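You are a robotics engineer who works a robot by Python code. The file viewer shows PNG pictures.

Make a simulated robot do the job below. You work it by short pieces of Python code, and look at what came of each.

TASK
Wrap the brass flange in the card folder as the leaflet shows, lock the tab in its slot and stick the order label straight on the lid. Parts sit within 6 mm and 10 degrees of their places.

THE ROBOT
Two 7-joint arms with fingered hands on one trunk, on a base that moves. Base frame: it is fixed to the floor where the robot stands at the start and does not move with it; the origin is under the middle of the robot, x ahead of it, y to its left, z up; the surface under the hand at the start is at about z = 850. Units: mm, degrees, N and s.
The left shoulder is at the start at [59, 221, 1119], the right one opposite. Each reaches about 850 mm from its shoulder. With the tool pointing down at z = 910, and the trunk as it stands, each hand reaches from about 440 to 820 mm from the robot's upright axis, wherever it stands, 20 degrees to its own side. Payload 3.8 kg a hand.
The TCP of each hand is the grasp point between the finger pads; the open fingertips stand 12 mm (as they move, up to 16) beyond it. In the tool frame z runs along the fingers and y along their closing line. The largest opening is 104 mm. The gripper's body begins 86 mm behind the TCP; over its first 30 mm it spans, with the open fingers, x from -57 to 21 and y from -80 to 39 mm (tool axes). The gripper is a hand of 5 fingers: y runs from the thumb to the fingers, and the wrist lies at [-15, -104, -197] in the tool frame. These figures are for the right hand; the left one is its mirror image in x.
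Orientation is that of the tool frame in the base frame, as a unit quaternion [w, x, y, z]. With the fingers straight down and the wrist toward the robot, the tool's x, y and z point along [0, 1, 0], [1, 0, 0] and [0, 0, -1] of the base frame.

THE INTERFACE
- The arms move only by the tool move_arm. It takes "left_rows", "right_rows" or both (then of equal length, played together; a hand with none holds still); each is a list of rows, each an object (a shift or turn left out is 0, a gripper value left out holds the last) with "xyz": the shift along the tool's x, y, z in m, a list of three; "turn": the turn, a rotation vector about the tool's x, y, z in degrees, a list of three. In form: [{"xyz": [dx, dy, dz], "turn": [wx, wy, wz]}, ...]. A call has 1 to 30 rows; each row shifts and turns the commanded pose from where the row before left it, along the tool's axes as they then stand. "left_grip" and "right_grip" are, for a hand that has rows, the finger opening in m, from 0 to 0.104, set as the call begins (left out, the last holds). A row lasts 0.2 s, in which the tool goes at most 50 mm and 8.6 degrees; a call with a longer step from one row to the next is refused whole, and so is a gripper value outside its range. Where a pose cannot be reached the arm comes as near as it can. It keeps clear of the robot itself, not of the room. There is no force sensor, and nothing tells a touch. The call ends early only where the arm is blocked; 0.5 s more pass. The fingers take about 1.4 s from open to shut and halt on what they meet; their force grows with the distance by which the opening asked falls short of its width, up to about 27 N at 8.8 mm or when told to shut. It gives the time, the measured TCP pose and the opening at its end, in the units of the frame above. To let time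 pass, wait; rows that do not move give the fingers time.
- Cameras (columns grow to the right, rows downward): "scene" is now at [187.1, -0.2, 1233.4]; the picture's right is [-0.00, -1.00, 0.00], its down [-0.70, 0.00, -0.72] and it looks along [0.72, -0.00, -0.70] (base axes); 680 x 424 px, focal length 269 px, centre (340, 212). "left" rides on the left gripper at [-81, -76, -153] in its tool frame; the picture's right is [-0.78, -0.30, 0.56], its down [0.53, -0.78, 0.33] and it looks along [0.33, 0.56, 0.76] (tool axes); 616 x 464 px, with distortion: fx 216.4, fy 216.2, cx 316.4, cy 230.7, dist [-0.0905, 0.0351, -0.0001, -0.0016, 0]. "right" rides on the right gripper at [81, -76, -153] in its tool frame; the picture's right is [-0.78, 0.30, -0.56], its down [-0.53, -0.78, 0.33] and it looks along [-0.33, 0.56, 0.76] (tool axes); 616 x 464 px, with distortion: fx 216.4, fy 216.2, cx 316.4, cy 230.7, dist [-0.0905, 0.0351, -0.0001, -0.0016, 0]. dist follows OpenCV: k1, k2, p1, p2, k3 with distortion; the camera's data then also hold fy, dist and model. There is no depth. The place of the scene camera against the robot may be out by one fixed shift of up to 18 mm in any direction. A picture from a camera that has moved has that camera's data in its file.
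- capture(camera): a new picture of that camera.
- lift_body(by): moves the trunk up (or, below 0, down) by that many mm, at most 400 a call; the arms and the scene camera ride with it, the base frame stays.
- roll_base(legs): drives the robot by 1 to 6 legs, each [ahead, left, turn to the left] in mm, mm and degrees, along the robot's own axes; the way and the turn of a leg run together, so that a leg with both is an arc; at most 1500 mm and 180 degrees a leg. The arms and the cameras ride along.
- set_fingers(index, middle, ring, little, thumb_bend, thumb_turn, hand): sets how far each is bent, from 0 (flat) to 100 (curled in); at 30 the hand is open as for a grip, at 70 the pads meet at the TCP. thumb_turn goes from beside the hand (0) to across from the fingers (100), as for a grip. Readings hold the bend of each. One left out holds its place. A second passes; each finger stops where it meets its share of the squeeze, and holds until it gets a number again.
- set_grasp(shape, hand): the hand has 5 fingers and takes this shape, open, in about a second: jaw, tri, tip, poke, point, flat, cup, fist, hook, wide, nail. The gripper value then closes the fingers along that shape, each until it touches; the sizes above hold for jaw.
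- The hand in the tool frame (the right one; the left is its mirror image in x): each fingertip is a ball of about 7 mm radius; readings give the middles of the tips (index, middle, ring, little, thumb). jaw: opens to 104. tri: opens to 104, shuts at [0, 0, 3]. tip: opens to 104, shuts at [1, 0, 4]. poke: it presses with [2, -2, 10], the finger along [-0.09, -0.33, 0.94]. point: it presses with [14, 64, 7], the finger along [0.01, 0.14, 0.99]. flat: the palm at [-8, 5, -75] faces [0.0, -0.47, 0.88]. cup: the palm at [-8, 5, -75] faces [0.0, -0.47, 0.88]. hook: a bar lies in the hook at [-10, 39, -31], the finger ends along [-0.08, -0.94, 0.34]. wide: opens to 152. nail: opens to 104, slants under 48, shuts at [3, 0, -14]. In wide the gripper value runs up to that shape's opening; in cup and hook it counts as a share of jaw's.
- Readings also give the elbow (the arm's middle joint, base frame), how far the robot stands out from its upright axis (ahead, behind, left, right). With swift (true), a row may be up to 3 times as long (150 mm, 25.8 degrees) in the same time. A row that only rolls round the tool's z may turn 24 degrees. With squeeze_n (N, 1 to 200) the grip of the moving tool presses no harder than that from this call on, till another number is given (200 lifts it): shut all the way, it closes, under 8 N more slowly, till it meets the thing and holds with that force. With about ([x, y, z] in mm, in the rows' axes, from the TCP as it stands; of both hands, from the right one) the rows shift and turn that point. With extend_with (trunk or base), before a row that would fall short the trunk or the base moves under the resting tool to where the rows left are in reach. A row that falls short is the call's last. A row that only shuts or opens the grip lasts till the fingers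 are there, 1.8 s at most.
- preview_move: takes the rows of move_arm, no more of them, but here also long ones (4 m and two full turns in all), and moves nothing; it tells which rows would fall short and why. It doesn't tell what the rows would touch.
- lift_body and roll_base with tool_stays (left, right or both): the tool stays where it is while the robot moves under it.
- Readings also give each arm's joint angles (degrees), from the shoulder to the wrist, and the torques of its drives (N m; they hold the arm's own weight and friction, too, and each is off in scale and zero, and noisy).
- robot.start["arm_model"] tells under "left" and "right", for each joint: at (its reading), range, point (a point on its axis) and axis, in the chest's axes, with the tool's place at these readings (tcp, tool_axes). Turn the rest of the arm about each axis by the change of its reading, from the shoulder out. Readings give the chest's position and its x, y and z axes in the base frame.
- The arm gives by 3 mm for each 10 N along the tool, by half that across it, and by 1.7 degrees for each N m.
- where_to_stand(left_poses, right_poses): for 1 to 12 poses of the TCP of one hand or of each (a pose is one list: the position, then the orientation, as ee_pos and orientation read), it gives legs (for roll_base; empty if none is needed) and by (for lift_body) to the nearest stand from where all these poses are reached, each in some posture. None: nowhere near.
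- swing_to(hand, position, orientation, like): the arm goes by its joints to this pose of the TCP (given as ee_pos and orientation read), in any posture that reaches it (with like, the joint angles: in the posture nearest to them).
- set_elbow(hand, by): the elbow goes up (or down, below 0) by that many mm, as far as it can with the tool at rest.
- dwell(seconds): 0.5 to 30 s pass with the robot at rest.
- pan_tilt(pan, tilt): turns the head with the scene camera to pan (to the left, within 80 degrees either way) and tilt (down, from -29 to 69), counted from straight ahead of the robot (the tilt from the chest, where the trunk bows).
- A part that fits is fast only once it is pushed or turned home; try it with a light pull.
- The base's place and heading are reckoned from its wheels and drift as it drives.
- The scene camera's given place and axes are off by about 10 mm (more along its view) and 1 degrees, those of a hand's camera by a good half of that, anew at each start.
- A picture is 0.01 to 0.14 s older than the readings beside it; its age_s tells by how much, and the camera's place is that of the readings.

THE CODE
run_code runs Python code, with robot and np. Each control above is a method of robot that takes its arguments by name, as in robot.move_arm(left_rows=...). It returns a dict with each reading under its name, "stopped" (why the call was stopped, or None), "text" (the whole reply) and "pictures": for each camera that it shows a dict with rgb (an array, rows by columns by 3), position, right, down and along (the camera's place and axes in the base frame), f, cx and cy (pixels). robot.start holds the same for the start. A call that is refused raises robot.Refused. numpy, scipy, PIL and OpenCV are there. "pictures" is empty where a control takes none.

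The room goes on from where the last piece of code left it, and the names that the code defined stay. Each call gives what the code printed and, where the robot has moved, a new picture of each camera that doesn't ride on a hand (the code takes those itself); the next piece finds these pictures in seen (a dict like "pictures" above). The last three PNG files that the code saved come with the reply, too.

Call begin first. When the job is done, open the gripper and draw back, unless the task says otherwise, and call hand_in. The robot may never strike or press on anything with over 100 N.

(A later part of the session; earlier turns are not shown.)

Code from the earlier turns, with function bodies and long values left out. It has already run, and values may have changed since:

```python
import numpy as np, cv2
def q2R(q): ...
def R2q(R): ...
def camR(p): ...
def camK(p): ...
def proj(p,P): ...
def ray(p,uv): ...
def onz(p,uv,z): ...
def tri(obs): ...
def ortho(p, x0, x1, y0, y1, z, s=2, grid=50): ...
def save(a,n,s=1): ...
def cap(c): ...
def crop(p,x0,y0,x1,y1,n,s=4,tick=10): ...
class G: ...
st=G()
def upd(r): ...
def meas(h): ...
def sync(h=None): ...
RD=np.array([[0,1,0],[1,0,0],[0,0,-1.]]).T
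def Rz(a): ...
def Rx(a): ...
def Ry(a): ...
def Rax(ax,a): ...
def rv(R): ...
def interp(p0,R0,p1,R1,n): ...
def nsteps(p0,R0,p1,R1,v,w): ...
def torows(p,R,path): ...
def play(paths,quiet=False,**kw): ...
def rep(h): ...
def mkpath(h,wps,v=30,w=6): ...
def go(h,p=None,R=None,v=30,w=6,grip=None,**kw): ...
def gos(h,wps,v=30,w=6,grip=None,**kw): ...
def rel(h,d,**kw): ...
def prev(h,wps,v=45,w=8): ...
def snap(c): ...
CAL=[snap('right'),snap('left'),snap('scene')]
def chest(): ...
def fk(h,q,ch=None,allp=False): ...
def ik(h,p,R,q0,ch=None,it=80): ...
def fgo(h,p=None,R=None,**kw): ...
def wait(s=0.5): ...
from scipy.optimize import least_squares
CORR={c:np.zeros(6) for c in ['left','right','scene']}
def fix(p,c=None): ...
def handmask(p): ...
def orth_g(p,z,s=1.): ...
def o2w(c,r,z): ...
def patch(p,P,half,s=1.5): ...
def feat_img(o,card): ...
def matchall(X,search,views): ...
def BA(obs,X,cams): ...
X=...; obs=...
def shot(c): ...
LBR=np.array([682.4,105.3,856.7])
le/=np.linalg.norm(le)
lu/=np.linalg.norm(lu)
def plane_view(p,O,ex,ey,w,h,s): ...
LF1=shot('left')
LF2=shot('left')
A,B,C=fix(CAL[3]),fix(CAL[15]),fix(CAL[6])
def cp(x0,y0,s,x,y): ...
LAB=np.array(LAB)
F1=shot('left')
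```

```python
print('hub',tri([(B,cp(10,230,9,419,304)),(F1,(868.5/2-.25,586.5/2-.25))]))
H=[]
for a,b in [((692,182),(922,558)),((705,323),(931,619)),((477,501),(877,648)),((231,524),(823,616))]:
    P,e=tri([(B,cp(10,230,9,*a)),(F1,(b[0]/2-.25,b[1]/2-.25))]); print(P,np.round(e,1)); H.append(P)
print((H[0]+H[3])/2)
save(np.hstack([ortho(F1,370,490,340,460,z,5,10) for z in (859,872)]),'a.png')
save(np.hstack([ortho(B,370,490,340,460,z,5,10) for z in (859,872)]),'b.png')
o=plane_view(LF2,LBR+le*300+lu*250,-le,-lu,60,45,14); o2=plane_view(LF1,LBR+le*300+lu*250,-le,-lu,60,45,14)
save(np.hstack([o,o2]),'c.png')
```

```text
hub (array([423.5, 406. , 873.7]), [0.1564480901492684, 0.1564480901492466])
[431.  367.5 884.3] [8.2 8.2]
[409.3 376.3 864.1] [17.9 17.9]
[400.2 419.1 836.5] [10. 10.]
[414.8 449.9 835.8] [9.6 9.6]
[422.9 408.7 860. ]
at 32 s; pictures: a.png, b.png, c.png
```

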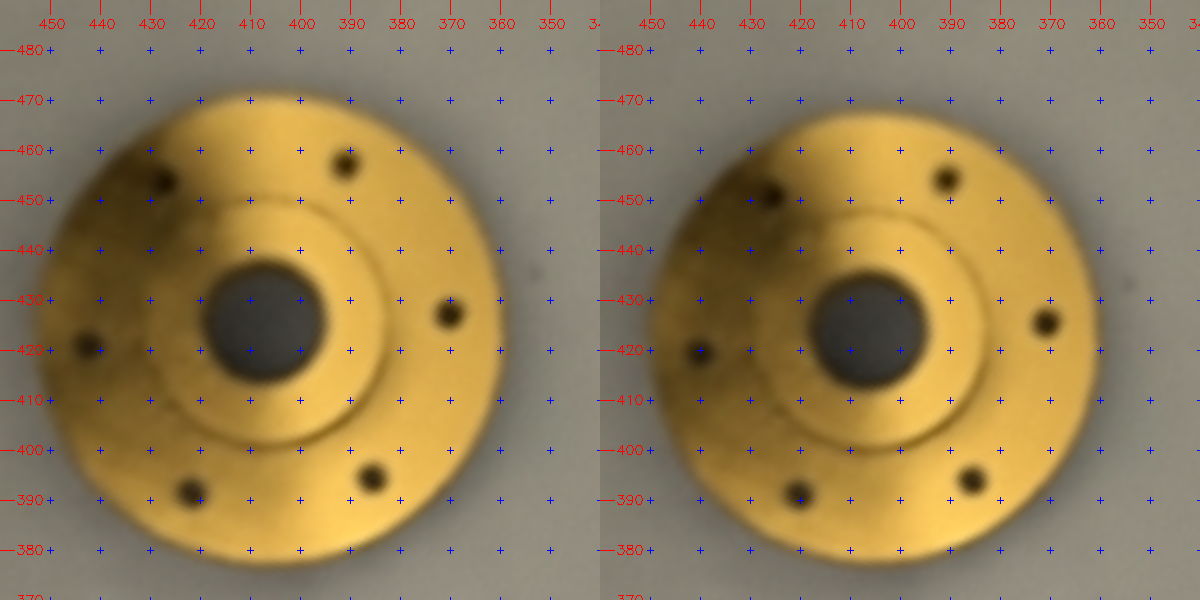

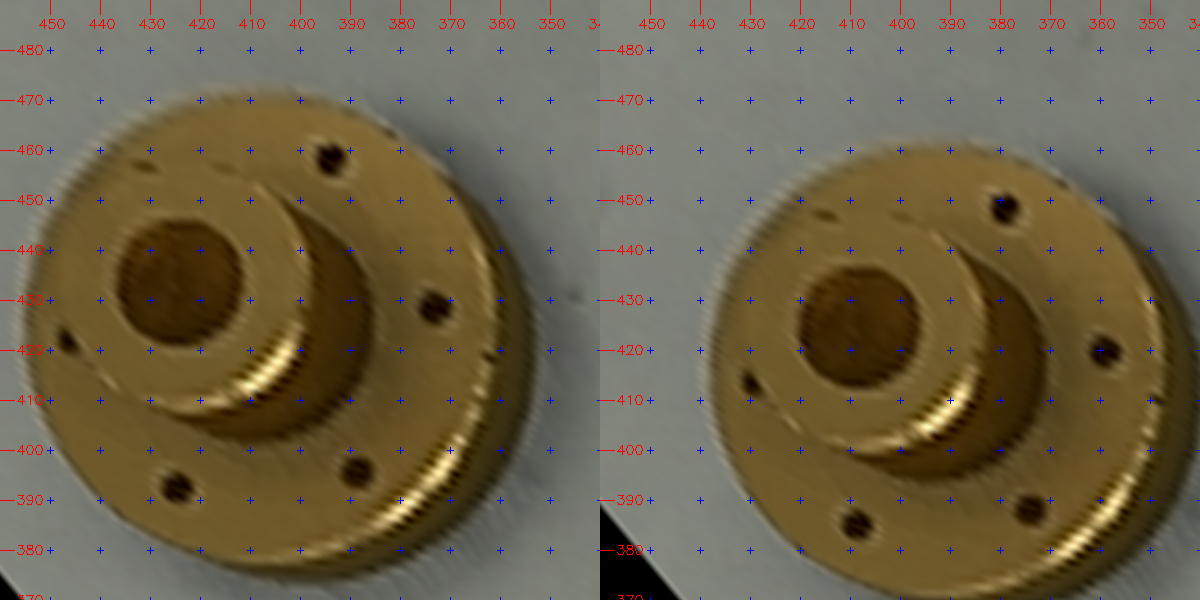

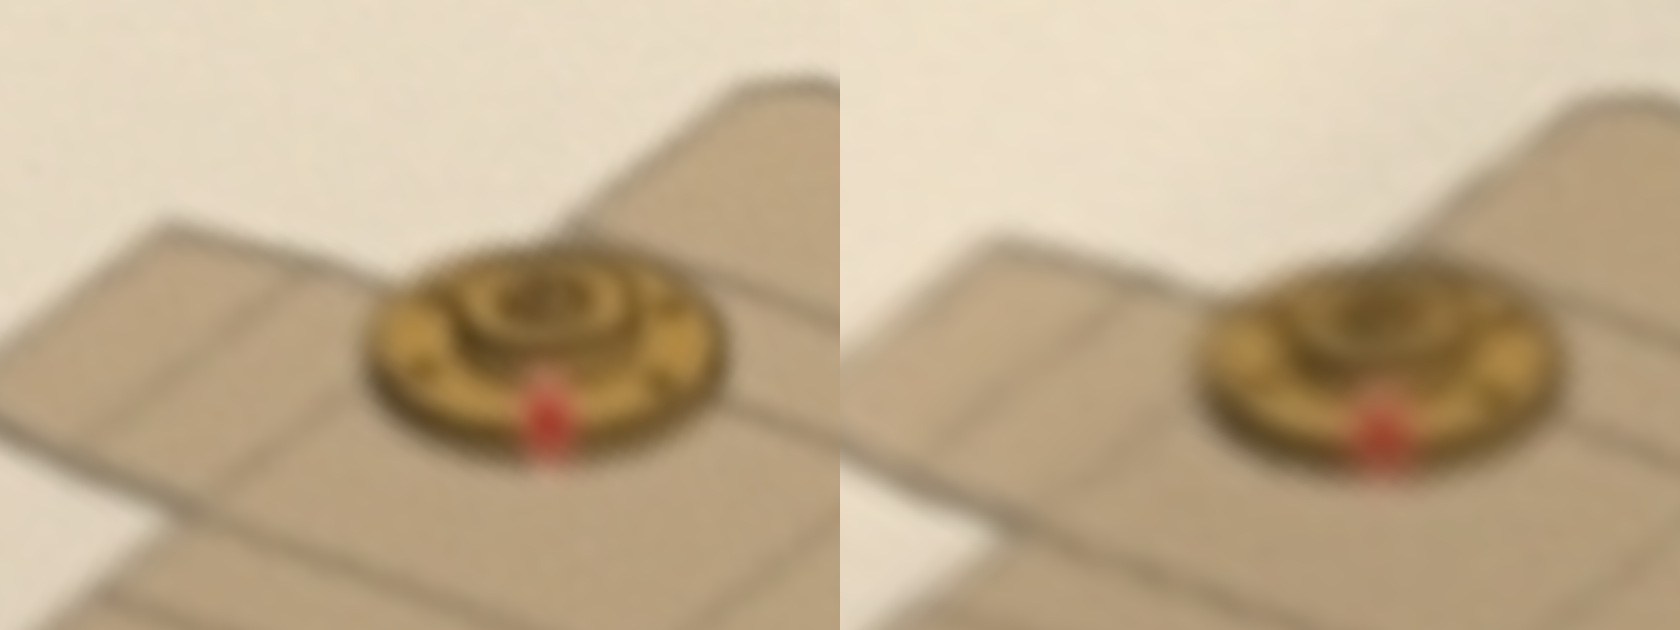

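```python
q=np.array(st.r['right_joint angles']); print(q)
qf=q.copy(); qf[4]+=180; qf[5]*=-1; qf[6]+=180
print(qf, fk('right',qf)[0]-fk('right',q)[0])
try:
    r=upd(robot.swing_to(hand='right',position=[500,-280,1130],orientation=R2q(RD),like=[float(a) for a in qf]))
    sync(); rep('right')
except robot.Refused as e: print('refused',e)
r=upd(robot.set_grasp(shape='nail',hand='right'))
print(r['right_bend'],r['right_fingertips'],r['right_finger_gap'])
```

```text
[ 105.7   80.1  -64.7  115.2  -97.1   87.1 -146.1]
[105.7  80.1 -64.7 115.2  82.9 -87.1  33.9] [-0.1  0.2  0.2]
right at [ 501.1 -280.4 1129.8] err [0. 0. 0.] rot [0. 0. 0.] gap 103.9 j [106  68 -60 110  80 -95  40]
[31.0, 90.0, 93.0, 92.0, 30.0, 97.0] [[0.2, 57.9, 2.4], [-8.5, -4.0, -42.6], [-25.0, -7.7, -52.8], [-36.8, -8.7, -55.5], [-0.1, -59.3, 2.2]] 98.4
at 37 s; pictures: scene
```

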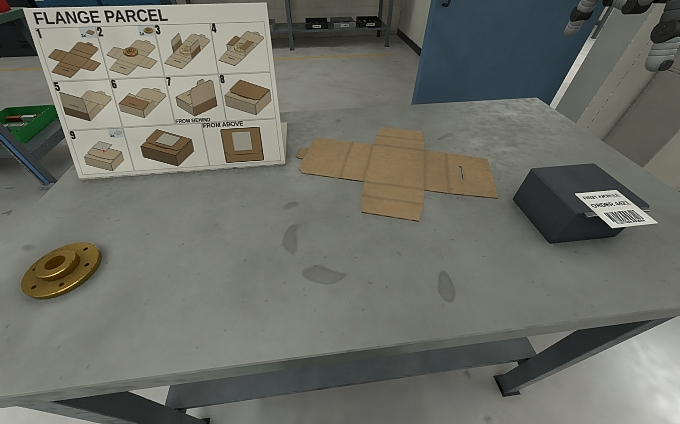

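```python
print(prev('right',[([400,-20,1110],Rz(90)@RD)]))
fgo('right',[400,-20,1110],Rz(90)@RD)
upd(robot.pan_tilt(pan=0,tilt=20))
NS=[]
for g in (104,60,46,30,15):
    go('right',grip=g,quiet=True); wait()
    NS.append((shot('scene'),shot('right')))
    print(g,st.r['right_finger_gap'],st.r['right_bend'],st.r['right_fingertips'][0],st.r['right_fingertips'][4])
c=proj(NS[0][0],meas('right')[0])[0].astype(int); print(c)
ims=[crop(s,c[0]-100,c[1]-110,c[0]+100,c[1]+30,None,3,0) for s,_ in NS]; ims.append(ims[0]*0)
save(np.vstack([np.hstack(ims[:3]),np.hstack(ims[3:])]),'a.png')
ims=[crop(s,240,170,440,370,None,3,0) for _,s in NS]; ims.append(ims[0]*0)
save(np.vstack([np.hstack(ims[:3]),np.hstack(ims[3:])]),'b.png')
```

```text
every row is in reach
right fingertips at the last pose, as now bent (base frame): [[399.0, 38.0, 1107.0], [408.0, -24.0, 1152.0], [424.0, -27.0, 1162.0], [436.0, -29.0, 1164.0], [399.0, -79.0, 1107.0]]
right at [ 401.4  -20.1 1108.4] err [ 1.4 -0.1 -1.6] rot [-0.5 -0.1 -0.2] gap 98.5 j [ 99  38 -57 108 110 -86 -15]
104 98.5 [31.0, 93.0, 95.0, 96.0, 30.0, 97.0] [0.2, 57.9, 2.4] [0.2, -60.4, 1.4]
60 60.3 [50.0, 93.0, 95.0, 96.0, 38.0, 100.0] [-0.3, 36.7, -4.8] [0.3, -36.7, -6.4]
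46 45.2 [61.0, 93.0, 95.0, 96.0, 40.0, 100.0] [0.9, 30.1, -13.6] [0.6, -31.6, -14.5]
30 30.8 [70.0, 93.0, 95.0, 96.0, 50.0, 100.0] [1.8, 23.2, -14.0] [1.9, -23.4, -14.8]
15 14.0 [73.0, 93.0, 95.0, 96.0, 50.0, 100.0] [3.1, 14.2, -12.8] [1.9, -15.5, -15.4]
[353 225]
at 50 s; pictures: scene, a.png, b.png
```

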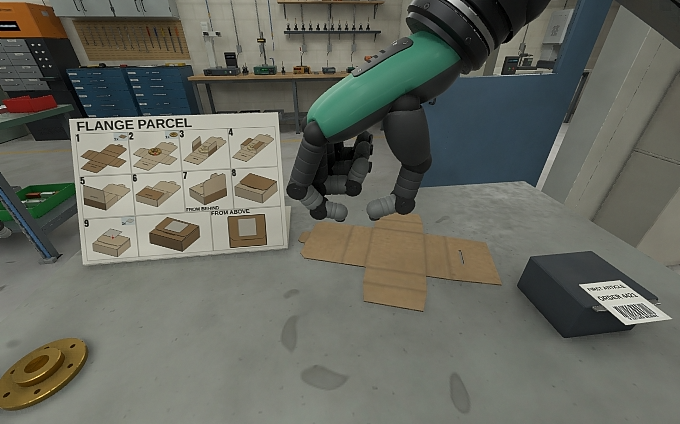

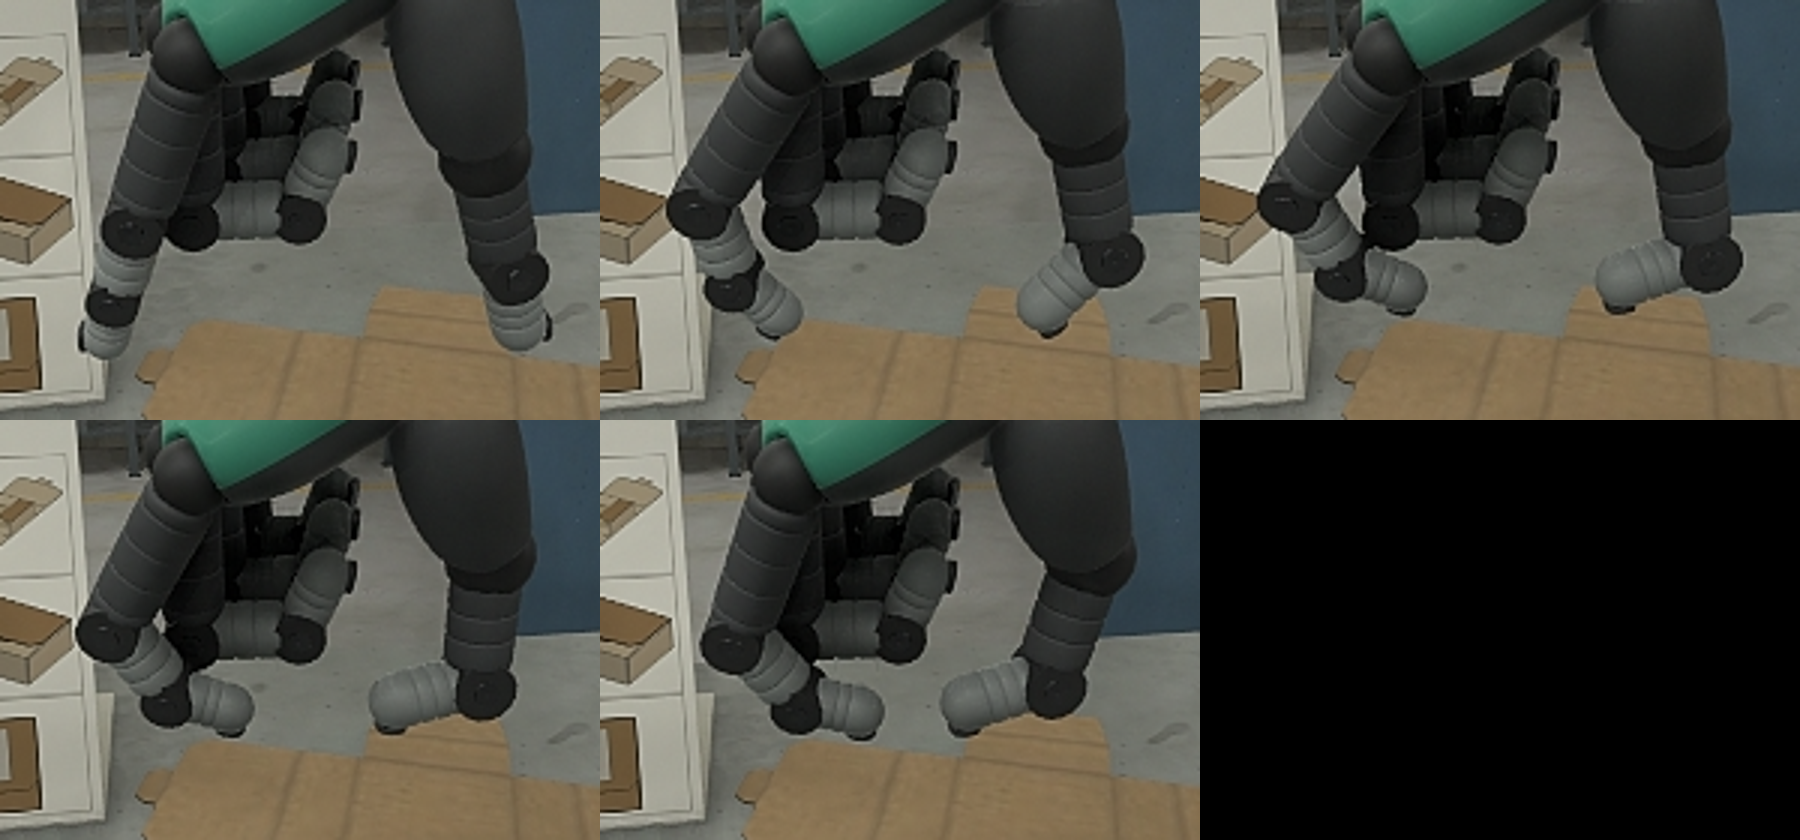

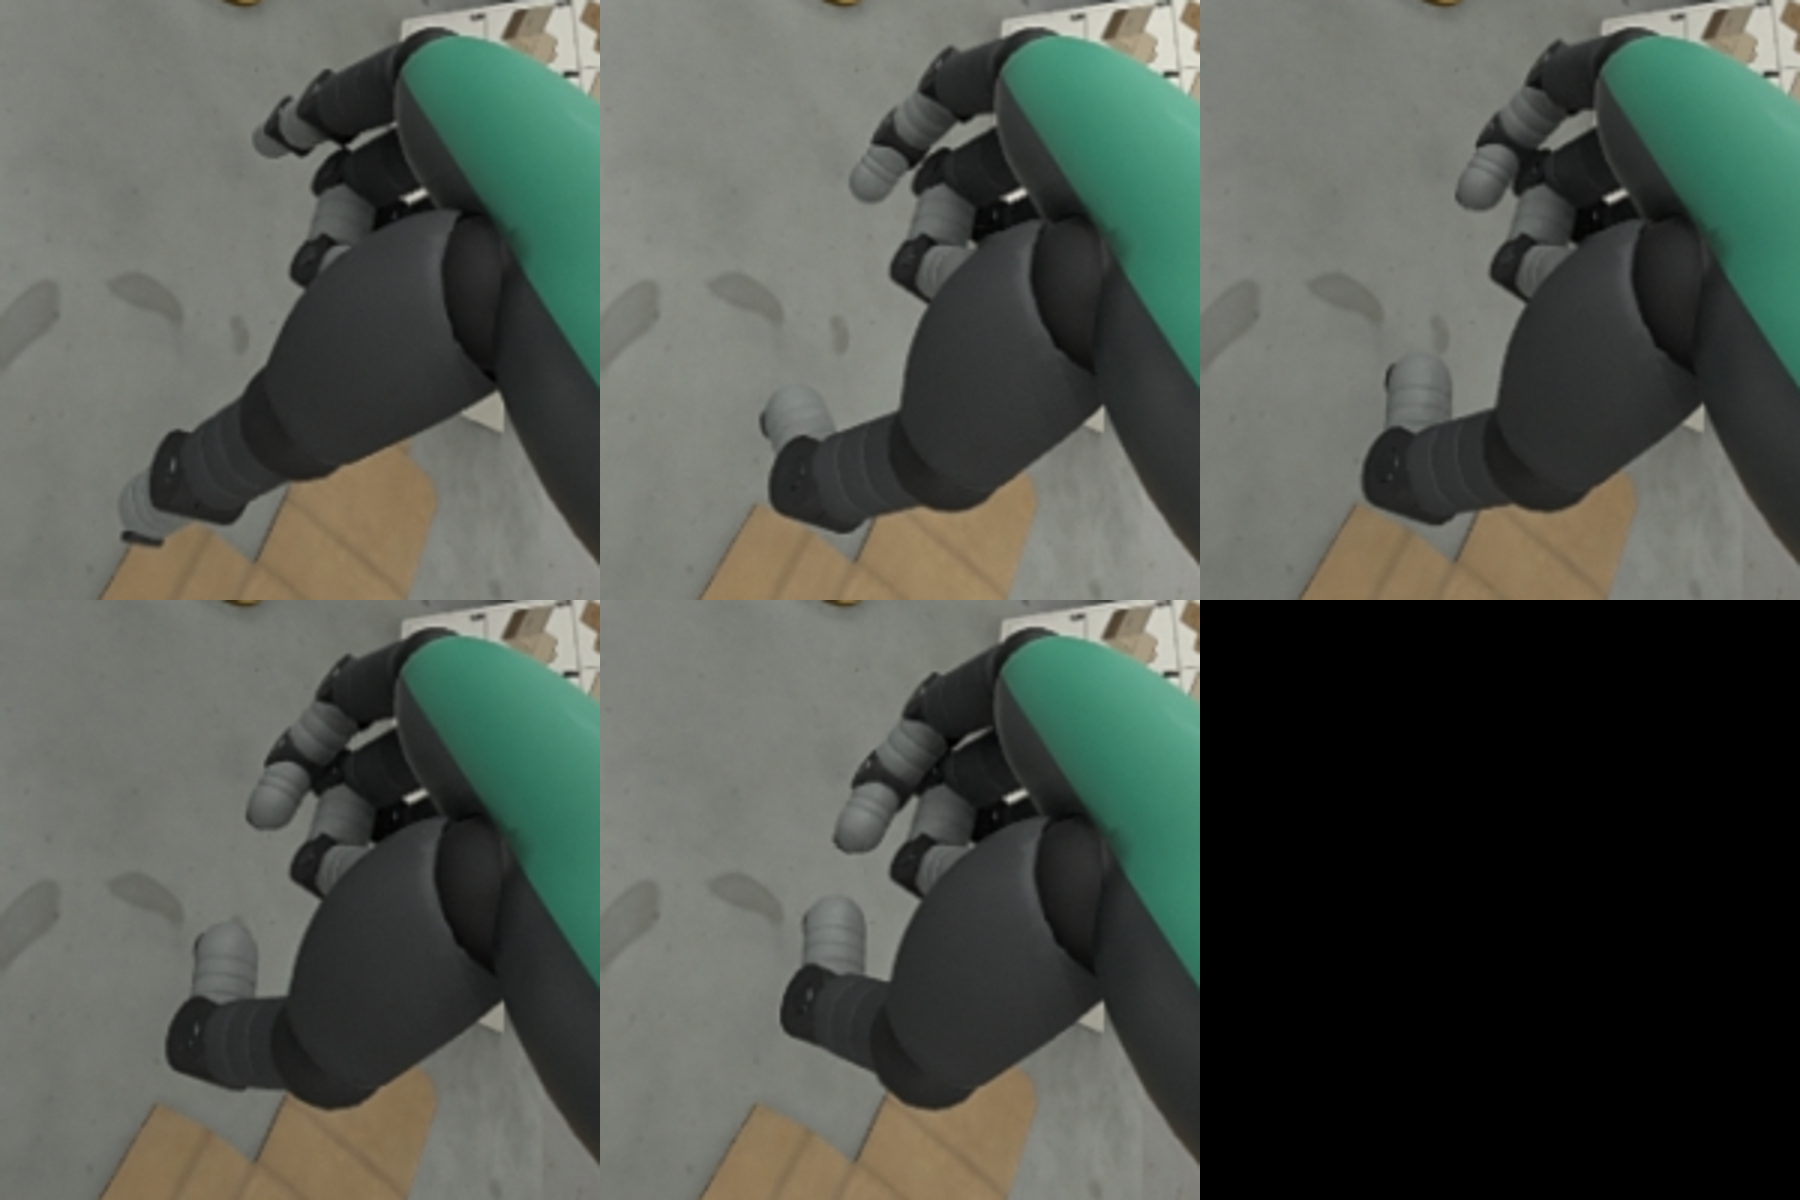

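```python
upd(robot.pan_tilt(pan=-8,tilt=34))
upd(robot.set_grasp(shape='jaw',hand='right'))
go('right',grip=90,quiet=True)
FC=np.array([676.7,-138.4]); FA=-13.9
sync('right')
gos('right',[([520,-150,1050],Rz(20)@RD),([FC[0],FC[1],900],Rz(FA)@RD)])
print(st.r['right_fingertips'])
def tipsW(h):
    p,R=meas(h); return p+np.array(st.r[h+'_fingertips'])@R.T
fgo('right',[FC[0],FC[1],876],Rz(FA)@RD,v=10)
def probe(h,d,n,thr=None):
    p0=meas(h)[0]-st.cmd[h][0]; d=np.array(d,float); u=d/np.linalg.norm(d)
    for i in range(n):
        ok=rel(h,d,quiet=True)
        e=meas(h)[0]-st.cmd[h][0]-p0
        T=tipsW(h)
        print('cmd',st.cmd[h][0],'e',e,'tipz',T[:,2],'tq',np.array(st.r[h+'_joint torques']))
        if not ok or (thr and -e@u>thr): break
probe('right',[0,0,-1.5],10,1.2)
```

```text
right at [ 676.1 -136.4  901.5] err [-0.6  2.   1.5] rot [-0.   0.4 -0.1] gap 89.1 j [ 91  30 -79  78  49 -76  63]
[[5.8, 52.4, 4.9], [-10.5, 51.9, 4.5], [-27.6, 52.1, -0.1], [-42.4, 52.4, -16.7], [-0.1, -52.9, 2.6]]
right at [ 676.8 -140.8  875.6] err [ 0.1 -2.4 -0.4] rot [-0.1 -0.4 -0.1] gap 89.1 j [ 88  30 -80  77  46 -73  64]
cmd [ 676.7 -138.4  874.5] e [0.  0.4 1.1] tipz [870.5 870.9 875.6 892.2 872.4] tq [17.8  0.6  7.3  2.5 -0.6  0.5  0. ]
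cmd [ 676.7 -138.4  873. ] e [0.3 1.3 0.2] tipz [868.1 868.5 873.2 889.8 870. ] tq [17.8  1.6  7.3  2.8 -0.6  0.4  0.1]
cmd [ 676.7 -138.4  871.5] e [0.4 1.1 1.7] tipz [868.3 868.7 873.3 889.9 869.8] tq [17.5  0.5  7.2  2.4 -0.6  0.5  0. ]
at 60 s; pictures: scene
```

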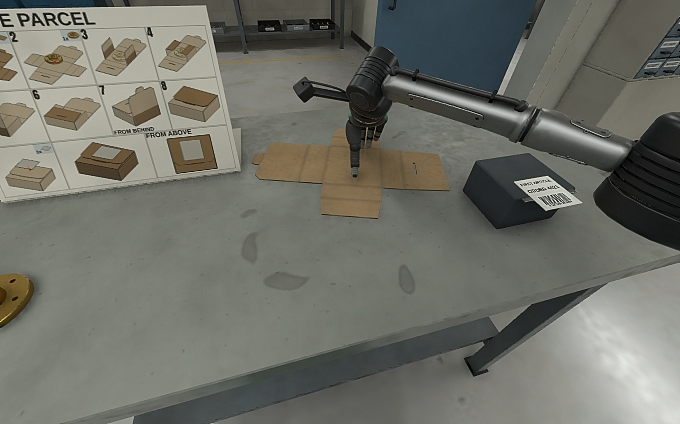

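```python
probe('right',[0,0,-1.5],8,3.0)
```

```text
cmd [ 676.7 -138.4  870. ] e [-1.4 -0.1 -0.7] tipz [865.9 866.3 871.  887.6 867.8] tq [17.8  0.9  7.2  2.5 -0.6  0.5  0. ]
cmd [ 676.7 -138.4  868.5] e [-1.6 -1.5 -1.6] tipz [863.7 864.1 868.7 885.3 865.2] tq [17.8  1.3  7.5  2.5 -0.6  0.5  0.1]
cmd [ 676.7 -138.4  867. ] e [-0.2 -0.2 -0.9] tipz [862.9 863.3 867.9 884.5 864.4] tq [17.8  1.5  7.4  3.  -0.6  0.4  0.1]
cmd [ 676.7 -138.4  865.5] e [-0.9  0.5 -0.8] tipz [861.5 861.9 866.5 883.1 863. ] tq [17.9  0.7  7.4  2.5 -0.6  0.6 -0. ]
cmd [ 676.7 -138.4  864. ] e [1.5 0.5 0.1] tipz [860.9 861.3 865.9 882.5 862.4] tq [17.   0.7  7.   2.6 -0.5  0.5  0.1]
cmd [ 676.7 -138.4  862.5] e [-1.1 -0.7  0.7] tipz [860.  860.4 865.  881.6 861.5] tq [16.2  1.9  6.4  2.6 -0.3  0.2 -0.1]
cmd [ 676.7 -138.4  861. ] e [-0.9 -0.6  1.9] tipz [860.  860.5 865.1 881.7 860.8] tq [14.7  0.8  5.4  2.3  0.   0.1  0.1]
cmd [ 676.7 -138.4  859.5] e [ 0.  -0.4  2.8] tipz [859.4 859.7 864.3 880.8 860.3] tq [13.5  0.8  4.5  1.8  0.2  0.   0.1]
at 64 s; pictures: scene
```

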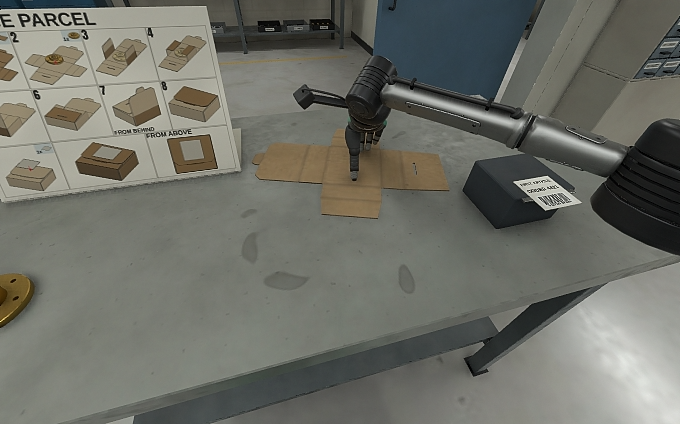

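```python
z=st.cmd['right'][0][2]+0.5
gos('right',[([610,-120,z],Rz(-11)@RD),([580,-90,z],RD)],v=8,w=1.5)
print(tipsW('right'), st.r['right_joint torques'])
rel('right',[0,0,60],v=15)
go('right',[560,-230,1000],RD)
wait()
S=shot('scene'); Rr=shot('right')
save(ortho(S,390,770,-320,170,854.5,2.6),'a.png'); save(ortho(Rr,390,770,-320,170,854.5,2.6),'b.png')
```

```text
right at [581.1 -94.5 865.4] err [ 1.1 -4.5  5.4] rot [ 0.  -0.5  0.2] gap 87.4 j [ 86  40 -82 102  45 -74  67]
[[ 631.8  -88.6  861.4]
 [ 631.8 -105.3  861.9]
 [ 633.3 -122.   865.9]
 [ 633.5 -136.8  882.5]
 [ 533.1  -95.7  860.6]] [10.74, -0.02, 3.64, 3.07, 1.05, 0.12, -0.07]
right at [579.2 -91.8 920.7] err [-0.8 -1.8  0.7] rot [ 0.  -0.5  0.3] gap 89.4 j [ 91  40 -79 104  51 -79  64]
right at [ 558.9 -233.9 1000.2] err [-1.1 -3.9  0.2] rot [ 0.1 -0.6  0.3] gap 89.4 j [ 93  62 -70 111  65 -78  47]
at 71 s; pictures: scene, a.png, b.png
```

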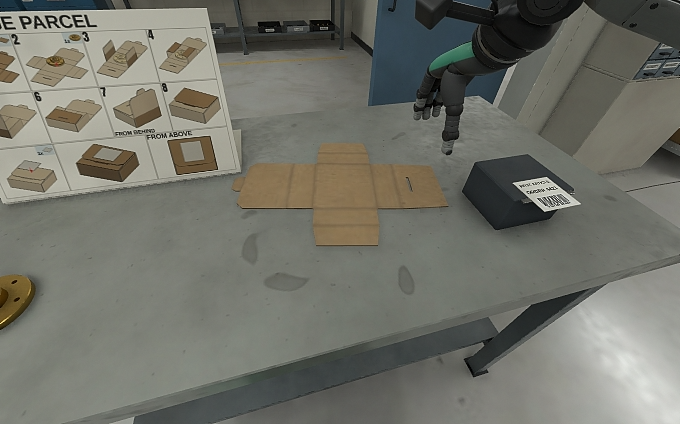

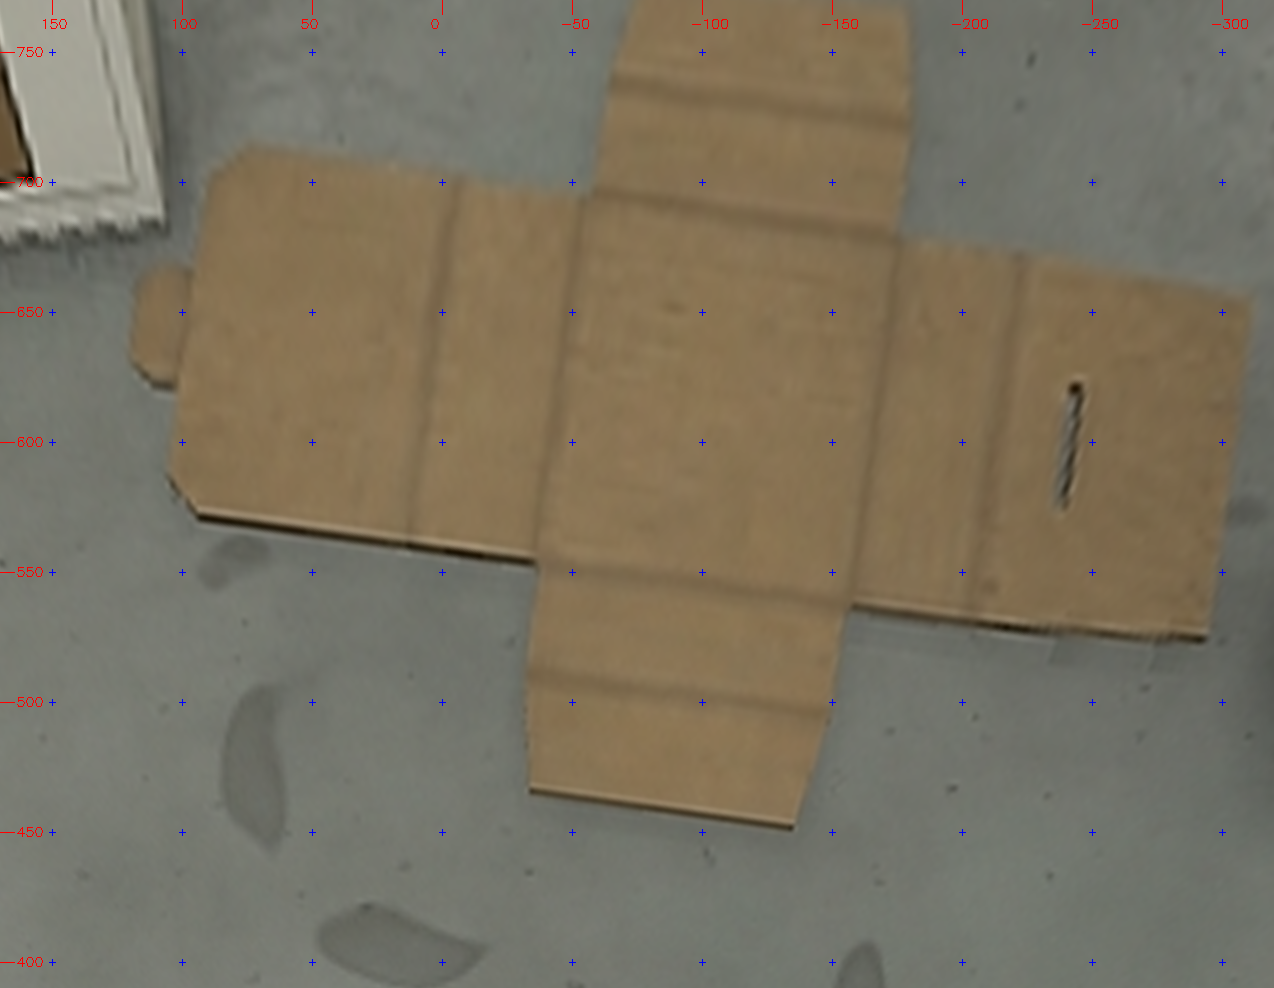

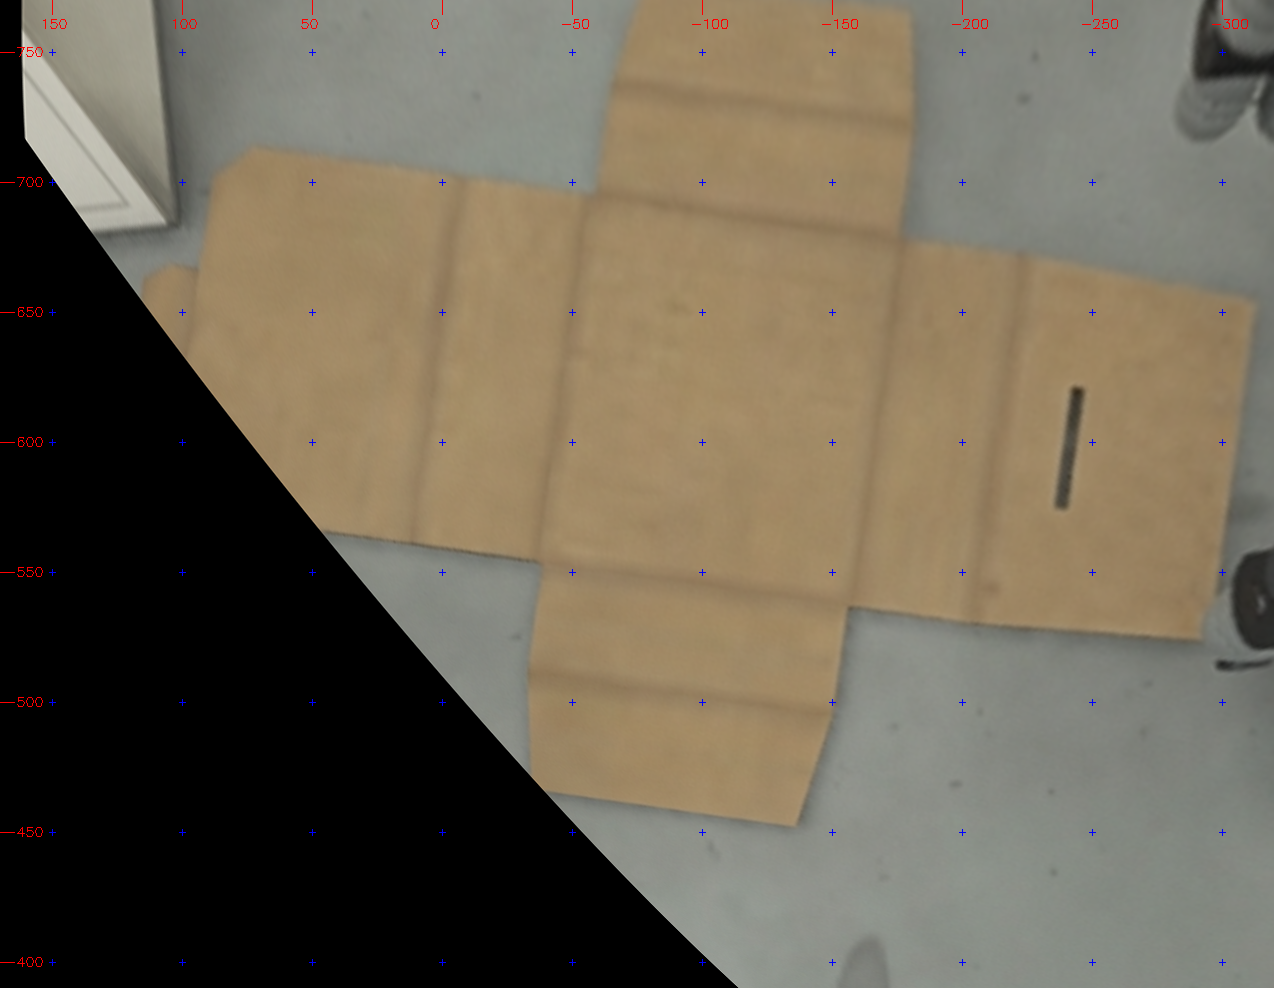

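```python
sync('right')
gos('right',[([616,-106,900],Rz(-7)@RD)])
go('right',[616,-106,870],v=10)
probe('right',[0,0,-1.5],8,2.0)
z=st.cmd['right'][0][2]
gos('right',[([570,-104,z],Rz(2)@RD)],v=8,w=1.5)
print(tipsW('right'), st.r['right_joint torques'])
rel('right',[0,0,60],v=15)
go('right',[540,-230,1040],RD)
wait()
S=shot('scene'); Rr=shot('right')
save(ortho(Rr,390,770,-320,170,854.5,2.6),'b.png')
```

```text
right at [ 616.3 -104.   900.1] err [0.3 2.  0.1] rot [0.2 0.1 0.1] gap 89.4 j [ 90  36 -81  94  48 -78  67]
right at [ 616.4 -103.   868.9] err [ 0.4  3.  -1.1] rot [0.2 0.1 0. ] gap 89.4 j [ 87  36 -82  94  46 -76  68]
cmd [ 616.  -106.   868.5] e [ 0.7  0.3 -0.3] tipz [862.7 863.6 867.  883.5 864.6] tq [16.4  0.7  8.1  2.5 -0.6  0.5  0.1]
cmd [ 616. -106.  867.] e [-1.  -1.   2.5] tipz [864.  864.9 868.3 884.8 865.9] tq [16.5  1.2  7.8  2.5 -0.6  0.5  0.1]
right at [ 571.5 -102.3  866.1] err [ 1.5  1.7 -0.9] rot [ 0.2  0.  -0.1] gap 89.4 j [ 85  43 -82 106  46 -73  65]
[[ 623.4  -94.1  861.8]
 [ 623.8 -112.2  862.7]
 [ 624.5 -128.1  866.1]
 [ 625.3 -142.9  882.7]
 [ 518.3 -104.3  863.5]] [15.04, 1.32, 7.95, 2.16, -0.45, 0.52, -0.04]
right at [ 569.7 -101.9  927.2] err [-0.3  2.1  0.2] rot [ 0.2  0.  -0.1] gap 89.4 j [ 90  43 -78 107  52 -79  62]
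right at [ 542.1 -228.7 1037.5] err [ 2.1  1.3 -2.5] rot [0.5 0.2 0. ] gap 89.4 j [ 98  62 -68 112  69 -84  48]
at 80 s; pictures: scene, b.png
```

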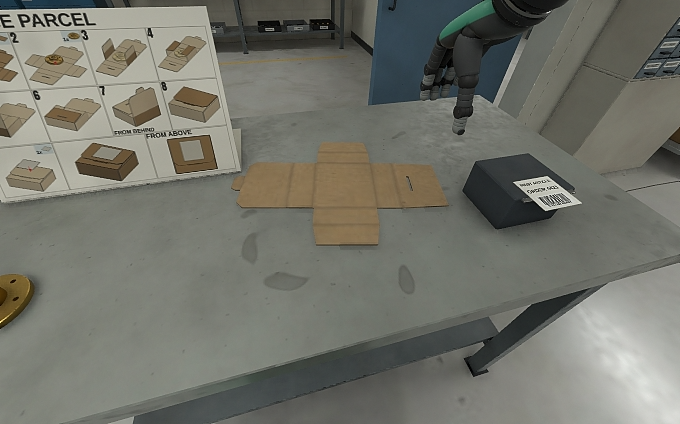

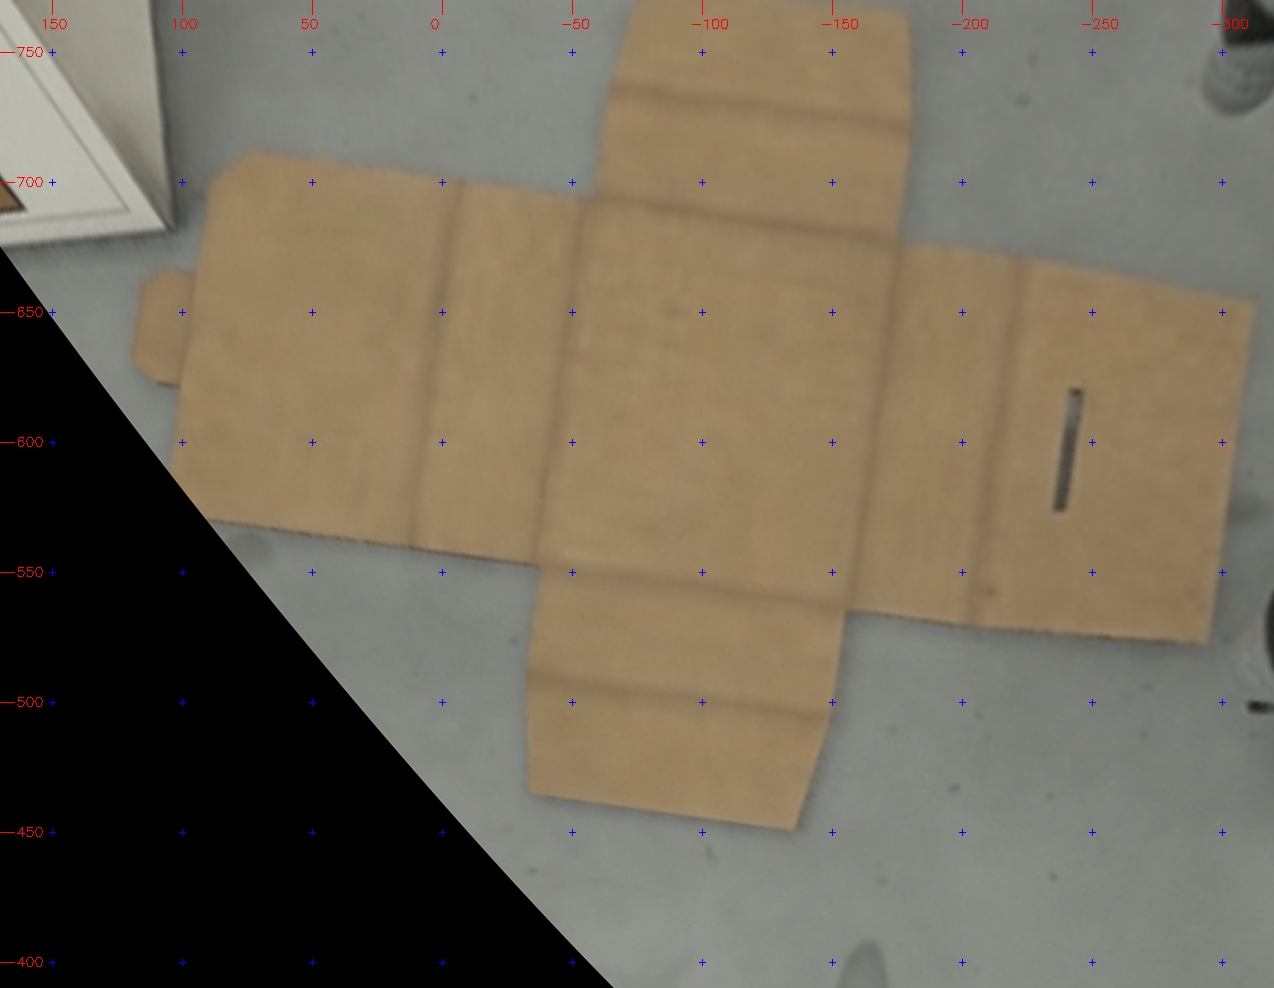

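```python
src4=r'''
def tipsW(h):
    p,R=meas(h); return p+np.array(st.r[h+'_fingertips'])@R.T
def tq(h): return np.array(st.r[h+'_joint torques'],float)
st.t0={}
def tare(h): st.t0[h]=tq(h)
def force(h,P=None):
    # force of the world on the hand at point P, from drive torques
    _,_,pts,axs=fk(h,st.r[h+'_joint angles'],None,True)
    P=meas(h)[0] if P is None else P
    J=np.array([np.cross(a,(P-x)/1000) for a,x in zip(axs,pts)])
    W=1/np.array([.3,.5,.25,.25,.07,.07,.06])
    return -np.linalg.lstsq(J*W[:,None],(tq(h)-st.t0[h])*W,rcond=None)[0]
def probe(h,d,n,thr,tip=None,dotare=True,verbose=True):
    d=np.array(d,float); u=d/np.linalg.norm(d)
    if dotare: tare(h)
    for i in range(n):
        ok=rel(h,d,quiet=True); T=tipsW(h)
        F=force(h,None if tip is None else T[tip])
        if verbose: print('cmd',st.cmd[h][0],'e',meas(h)[0]-st.cmd[h][0],'tip',T[:,2] if tip is None else T[tip],'F',F)
        if not ok or -F@u>thr: return True
    return False
'''
open('h4.py','w').write(src4); exec(src4)
gos('right',[([616,-108,900],Rz(-7)@RD)])
go('right',[616,-108,870],v=10)
probe('right',[0,0,-1.5],10,5)
z=st.cmd['right'][0][2]
gos('right',[([570,-106,z],Rz(2)@RD)],v=6,w=1.5)
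print(tipsW('right'), force('right'))
rel('right',[0,0,60],v=15)
go('right',[540,-230,1040],RD)
wait()
S=shot('scene'); Rr=shot('right')
save(ortho(Rr,390,770,-320,170,854.5,2.6),'b.png')
```

```text
right at [ 619.4 -104.2  898.7] err [ 3.4  3.8 -1.3] rot [-0.1  0.1  0.1] gap 89.4 j [ 90  36 -81  94  48 -78  67]
right at [ 616.6 -106.8  869.6] err [ 0.6  1.2 -0.4] rot [ 0.1 -0.1  0.1] gap 89.4 j [ 87  36 -82  94  46 -76  68]
cmd [ 616.  -108.   868.5] e [ 0.8  2.3 -0.9] tip [863.4 864.3 867.7 884.3 864.9] F [-0.9 -0.4  1. ]
cmd [ 616. -108.  867.] e [ 1.   1.4 -0.8] tip [862.  862.9 866.3 882.9 863.5] F [-1.1 -0.3  1. ]
cmd [ 616.  -108.   865.5] e [ 1.3  1.7 -0.3] tip [861.  861.9 865.3 881.9 862.5] F [-0.9 -0.4  0.7]
cmd [ 616. -108.  864.] e [1.7 1.8 0.8] tip [860.7 861.6 865.2 881.8 862. ] F [-1.2 -0.5  2.8]
cmd [ 616.  -108.   862.5] e [0.7 2.4 1.5] tip [860.1 862.4 864.5 881.1 860.9] F [-0.1  0.8  4.2]
cmd [ 616. -108.  861.] e [1.  2.6 3.2] tip [860.6 860.9 865.1 881.7 860.8] F [-0.1 -0.6  7.8]
right at [ 571.8 -105.4  863.9] err [1.8 0.6 2.9] rot [ 0.2 -0.6 -0.1] gap 90.4 j [ 85  43 -83 106  46 -72  65]
[[ 623.7  -97.2  860.2]
 [ 624.9 -114.3  860.4]
 [ 624.8 -131.2  864.5]
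 [ 625.4 -146.   881.1]
 [ 518.7 -107.4  860.7]] [ 3.1 -2.   9.5]
right at [ 570.6 -105.3  920.7] err [ 0.6  0.7 -0.3] rot [ 0.2 -0.1  0.1] gap 91.1 j [ 91  43 -80 107  52 -77  62]
right at [ 538.6 -230.6 1039.4] err [-1.4 -0.6 -0.6] rot [-0.  -0.2 -0. ] gap 91.1 j [ 99  63 -69 113  70 -84  48]
at 91 s; pictures: scene, b.png
```

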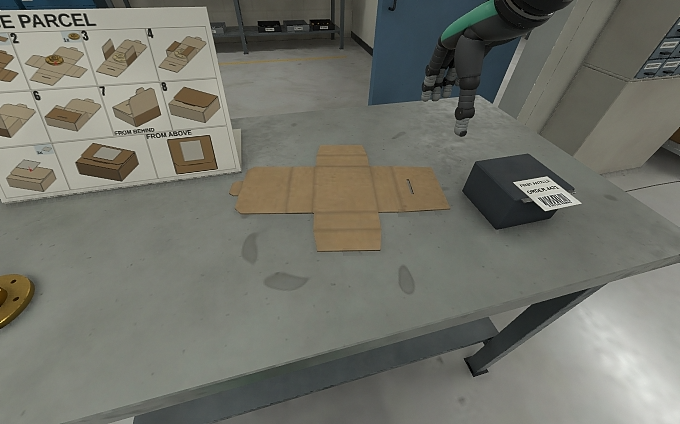

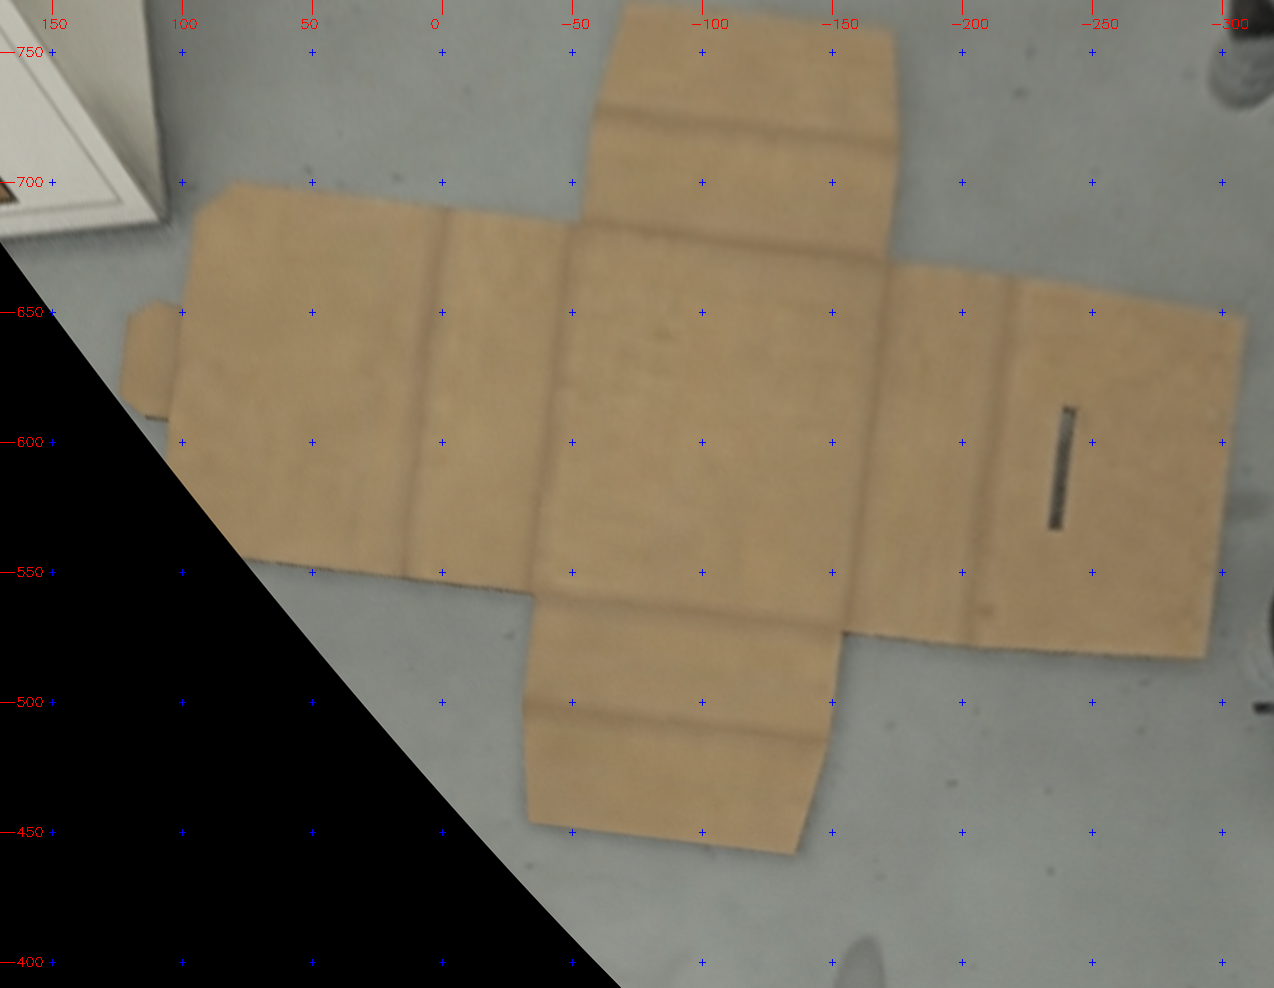

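```python
import inspect
def BA2(obs,X,cams,zt):
    nc=len(cams); nv=len(CAL)
    def unpack(v):
        C={c:v[6*i:6*i+6] for i,c in enumerate(cams)}
        return C,v[6*nc:6*nc+3*len(X)].reshape(-1,3),v[6*nc+3*len(X):].reshape(-1,6)
    byv={j:[(k,uv) for k,jj,uv in obs if jj==j] for j in set(o[1] for o in obs)}
    def f(v):
        C,P,D=unpack(v); out=[]
        for j,l in byv.items():
            p=fix(CAL[j],C[CAL[j]['cam']]+D[j])
            out.append(((proj(p,P[[k for k,_ in l]])-np.array([u for _,u in l]))/0.3).ravel())
        for c in cams: out.append(C[c]/(np.array([20,20,20,1,1,1]) if c=='scene' else np.array([5,5,7,.6,.6,.6])))
        out.append((D/np.array([.3,.3,.3,.07,.07,.07])).ravel())
        out.append((P[14:,2]-zt)/0.2)
        return np.concatenate(out)
    v0=np.r_[np.concatenate([CORR[c] for c in cams]),np.ravel(X),np.zeros(nv*6)]
    s=least_squares(f,v0,loss='soft_l1',max_nfev=25)
    C,P,D=unpack(s.x); CORR.update(C)
    print(len(obs),'rms px',np.sqrt(np.mean(s.fun[:2*len(obs)]**2))*.3,{c:np.round(C[c],2).tolist() for c in C})
    return P
X=BA2(obs,X,['left','right','scene'],850.3); print(X[:14,2])
ZT=850.3; ZC=853.5
upd(robot.set_grasp(shape='tri',hand='left'))
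for g in (46,72):
    go('left',grip=g,quiet=True); wait(); print(g,st.r['left_finger_gap'],st.r['left_fingertips'])
F1=shot('left'); Rr=shot('right')
save(np.hstack([ortho(F1,370,490,340,460,z,5,10) for z in (859.5,872.5)]),'a.png')
save(ortho(Rr,500,710,-230,30,ZC,4.5,10),'b.png')
```

```text
235 rms px 0.20366258019127795 {'left': [1.07, 6.21, -6.71, 0.5, 0.74, -0.31], 'right': [2.37, 3.65, 1.25, 0.53, -0.05, -0.54], 'scene': [4.63, 15.53, 23.76, 1.76, -0.87, -0.92]}
[854.1 853.9 853.3 853.3 854.1 853.5 853.3 853.  853.  853.4 853.  853.7 852.7 853.2]
46 45.7 [[-8.6, 29.9, 3.5], [9.0, 30.2, 3.7], [24.6, -6.8, -56.2], [36.2, -7.2, -61.4], [-0.3, -30.1, 2.9]]
72 69.4 [[-9.2, 42.9, 4.1], [9.1, 43.5, 4.5], [24.6, -6.8, -56.2], [36.2, -7.2, -61.4], [0.2, -44.2, 2.9]]
at 96 s; pictures: scene, a.png, b.png
```

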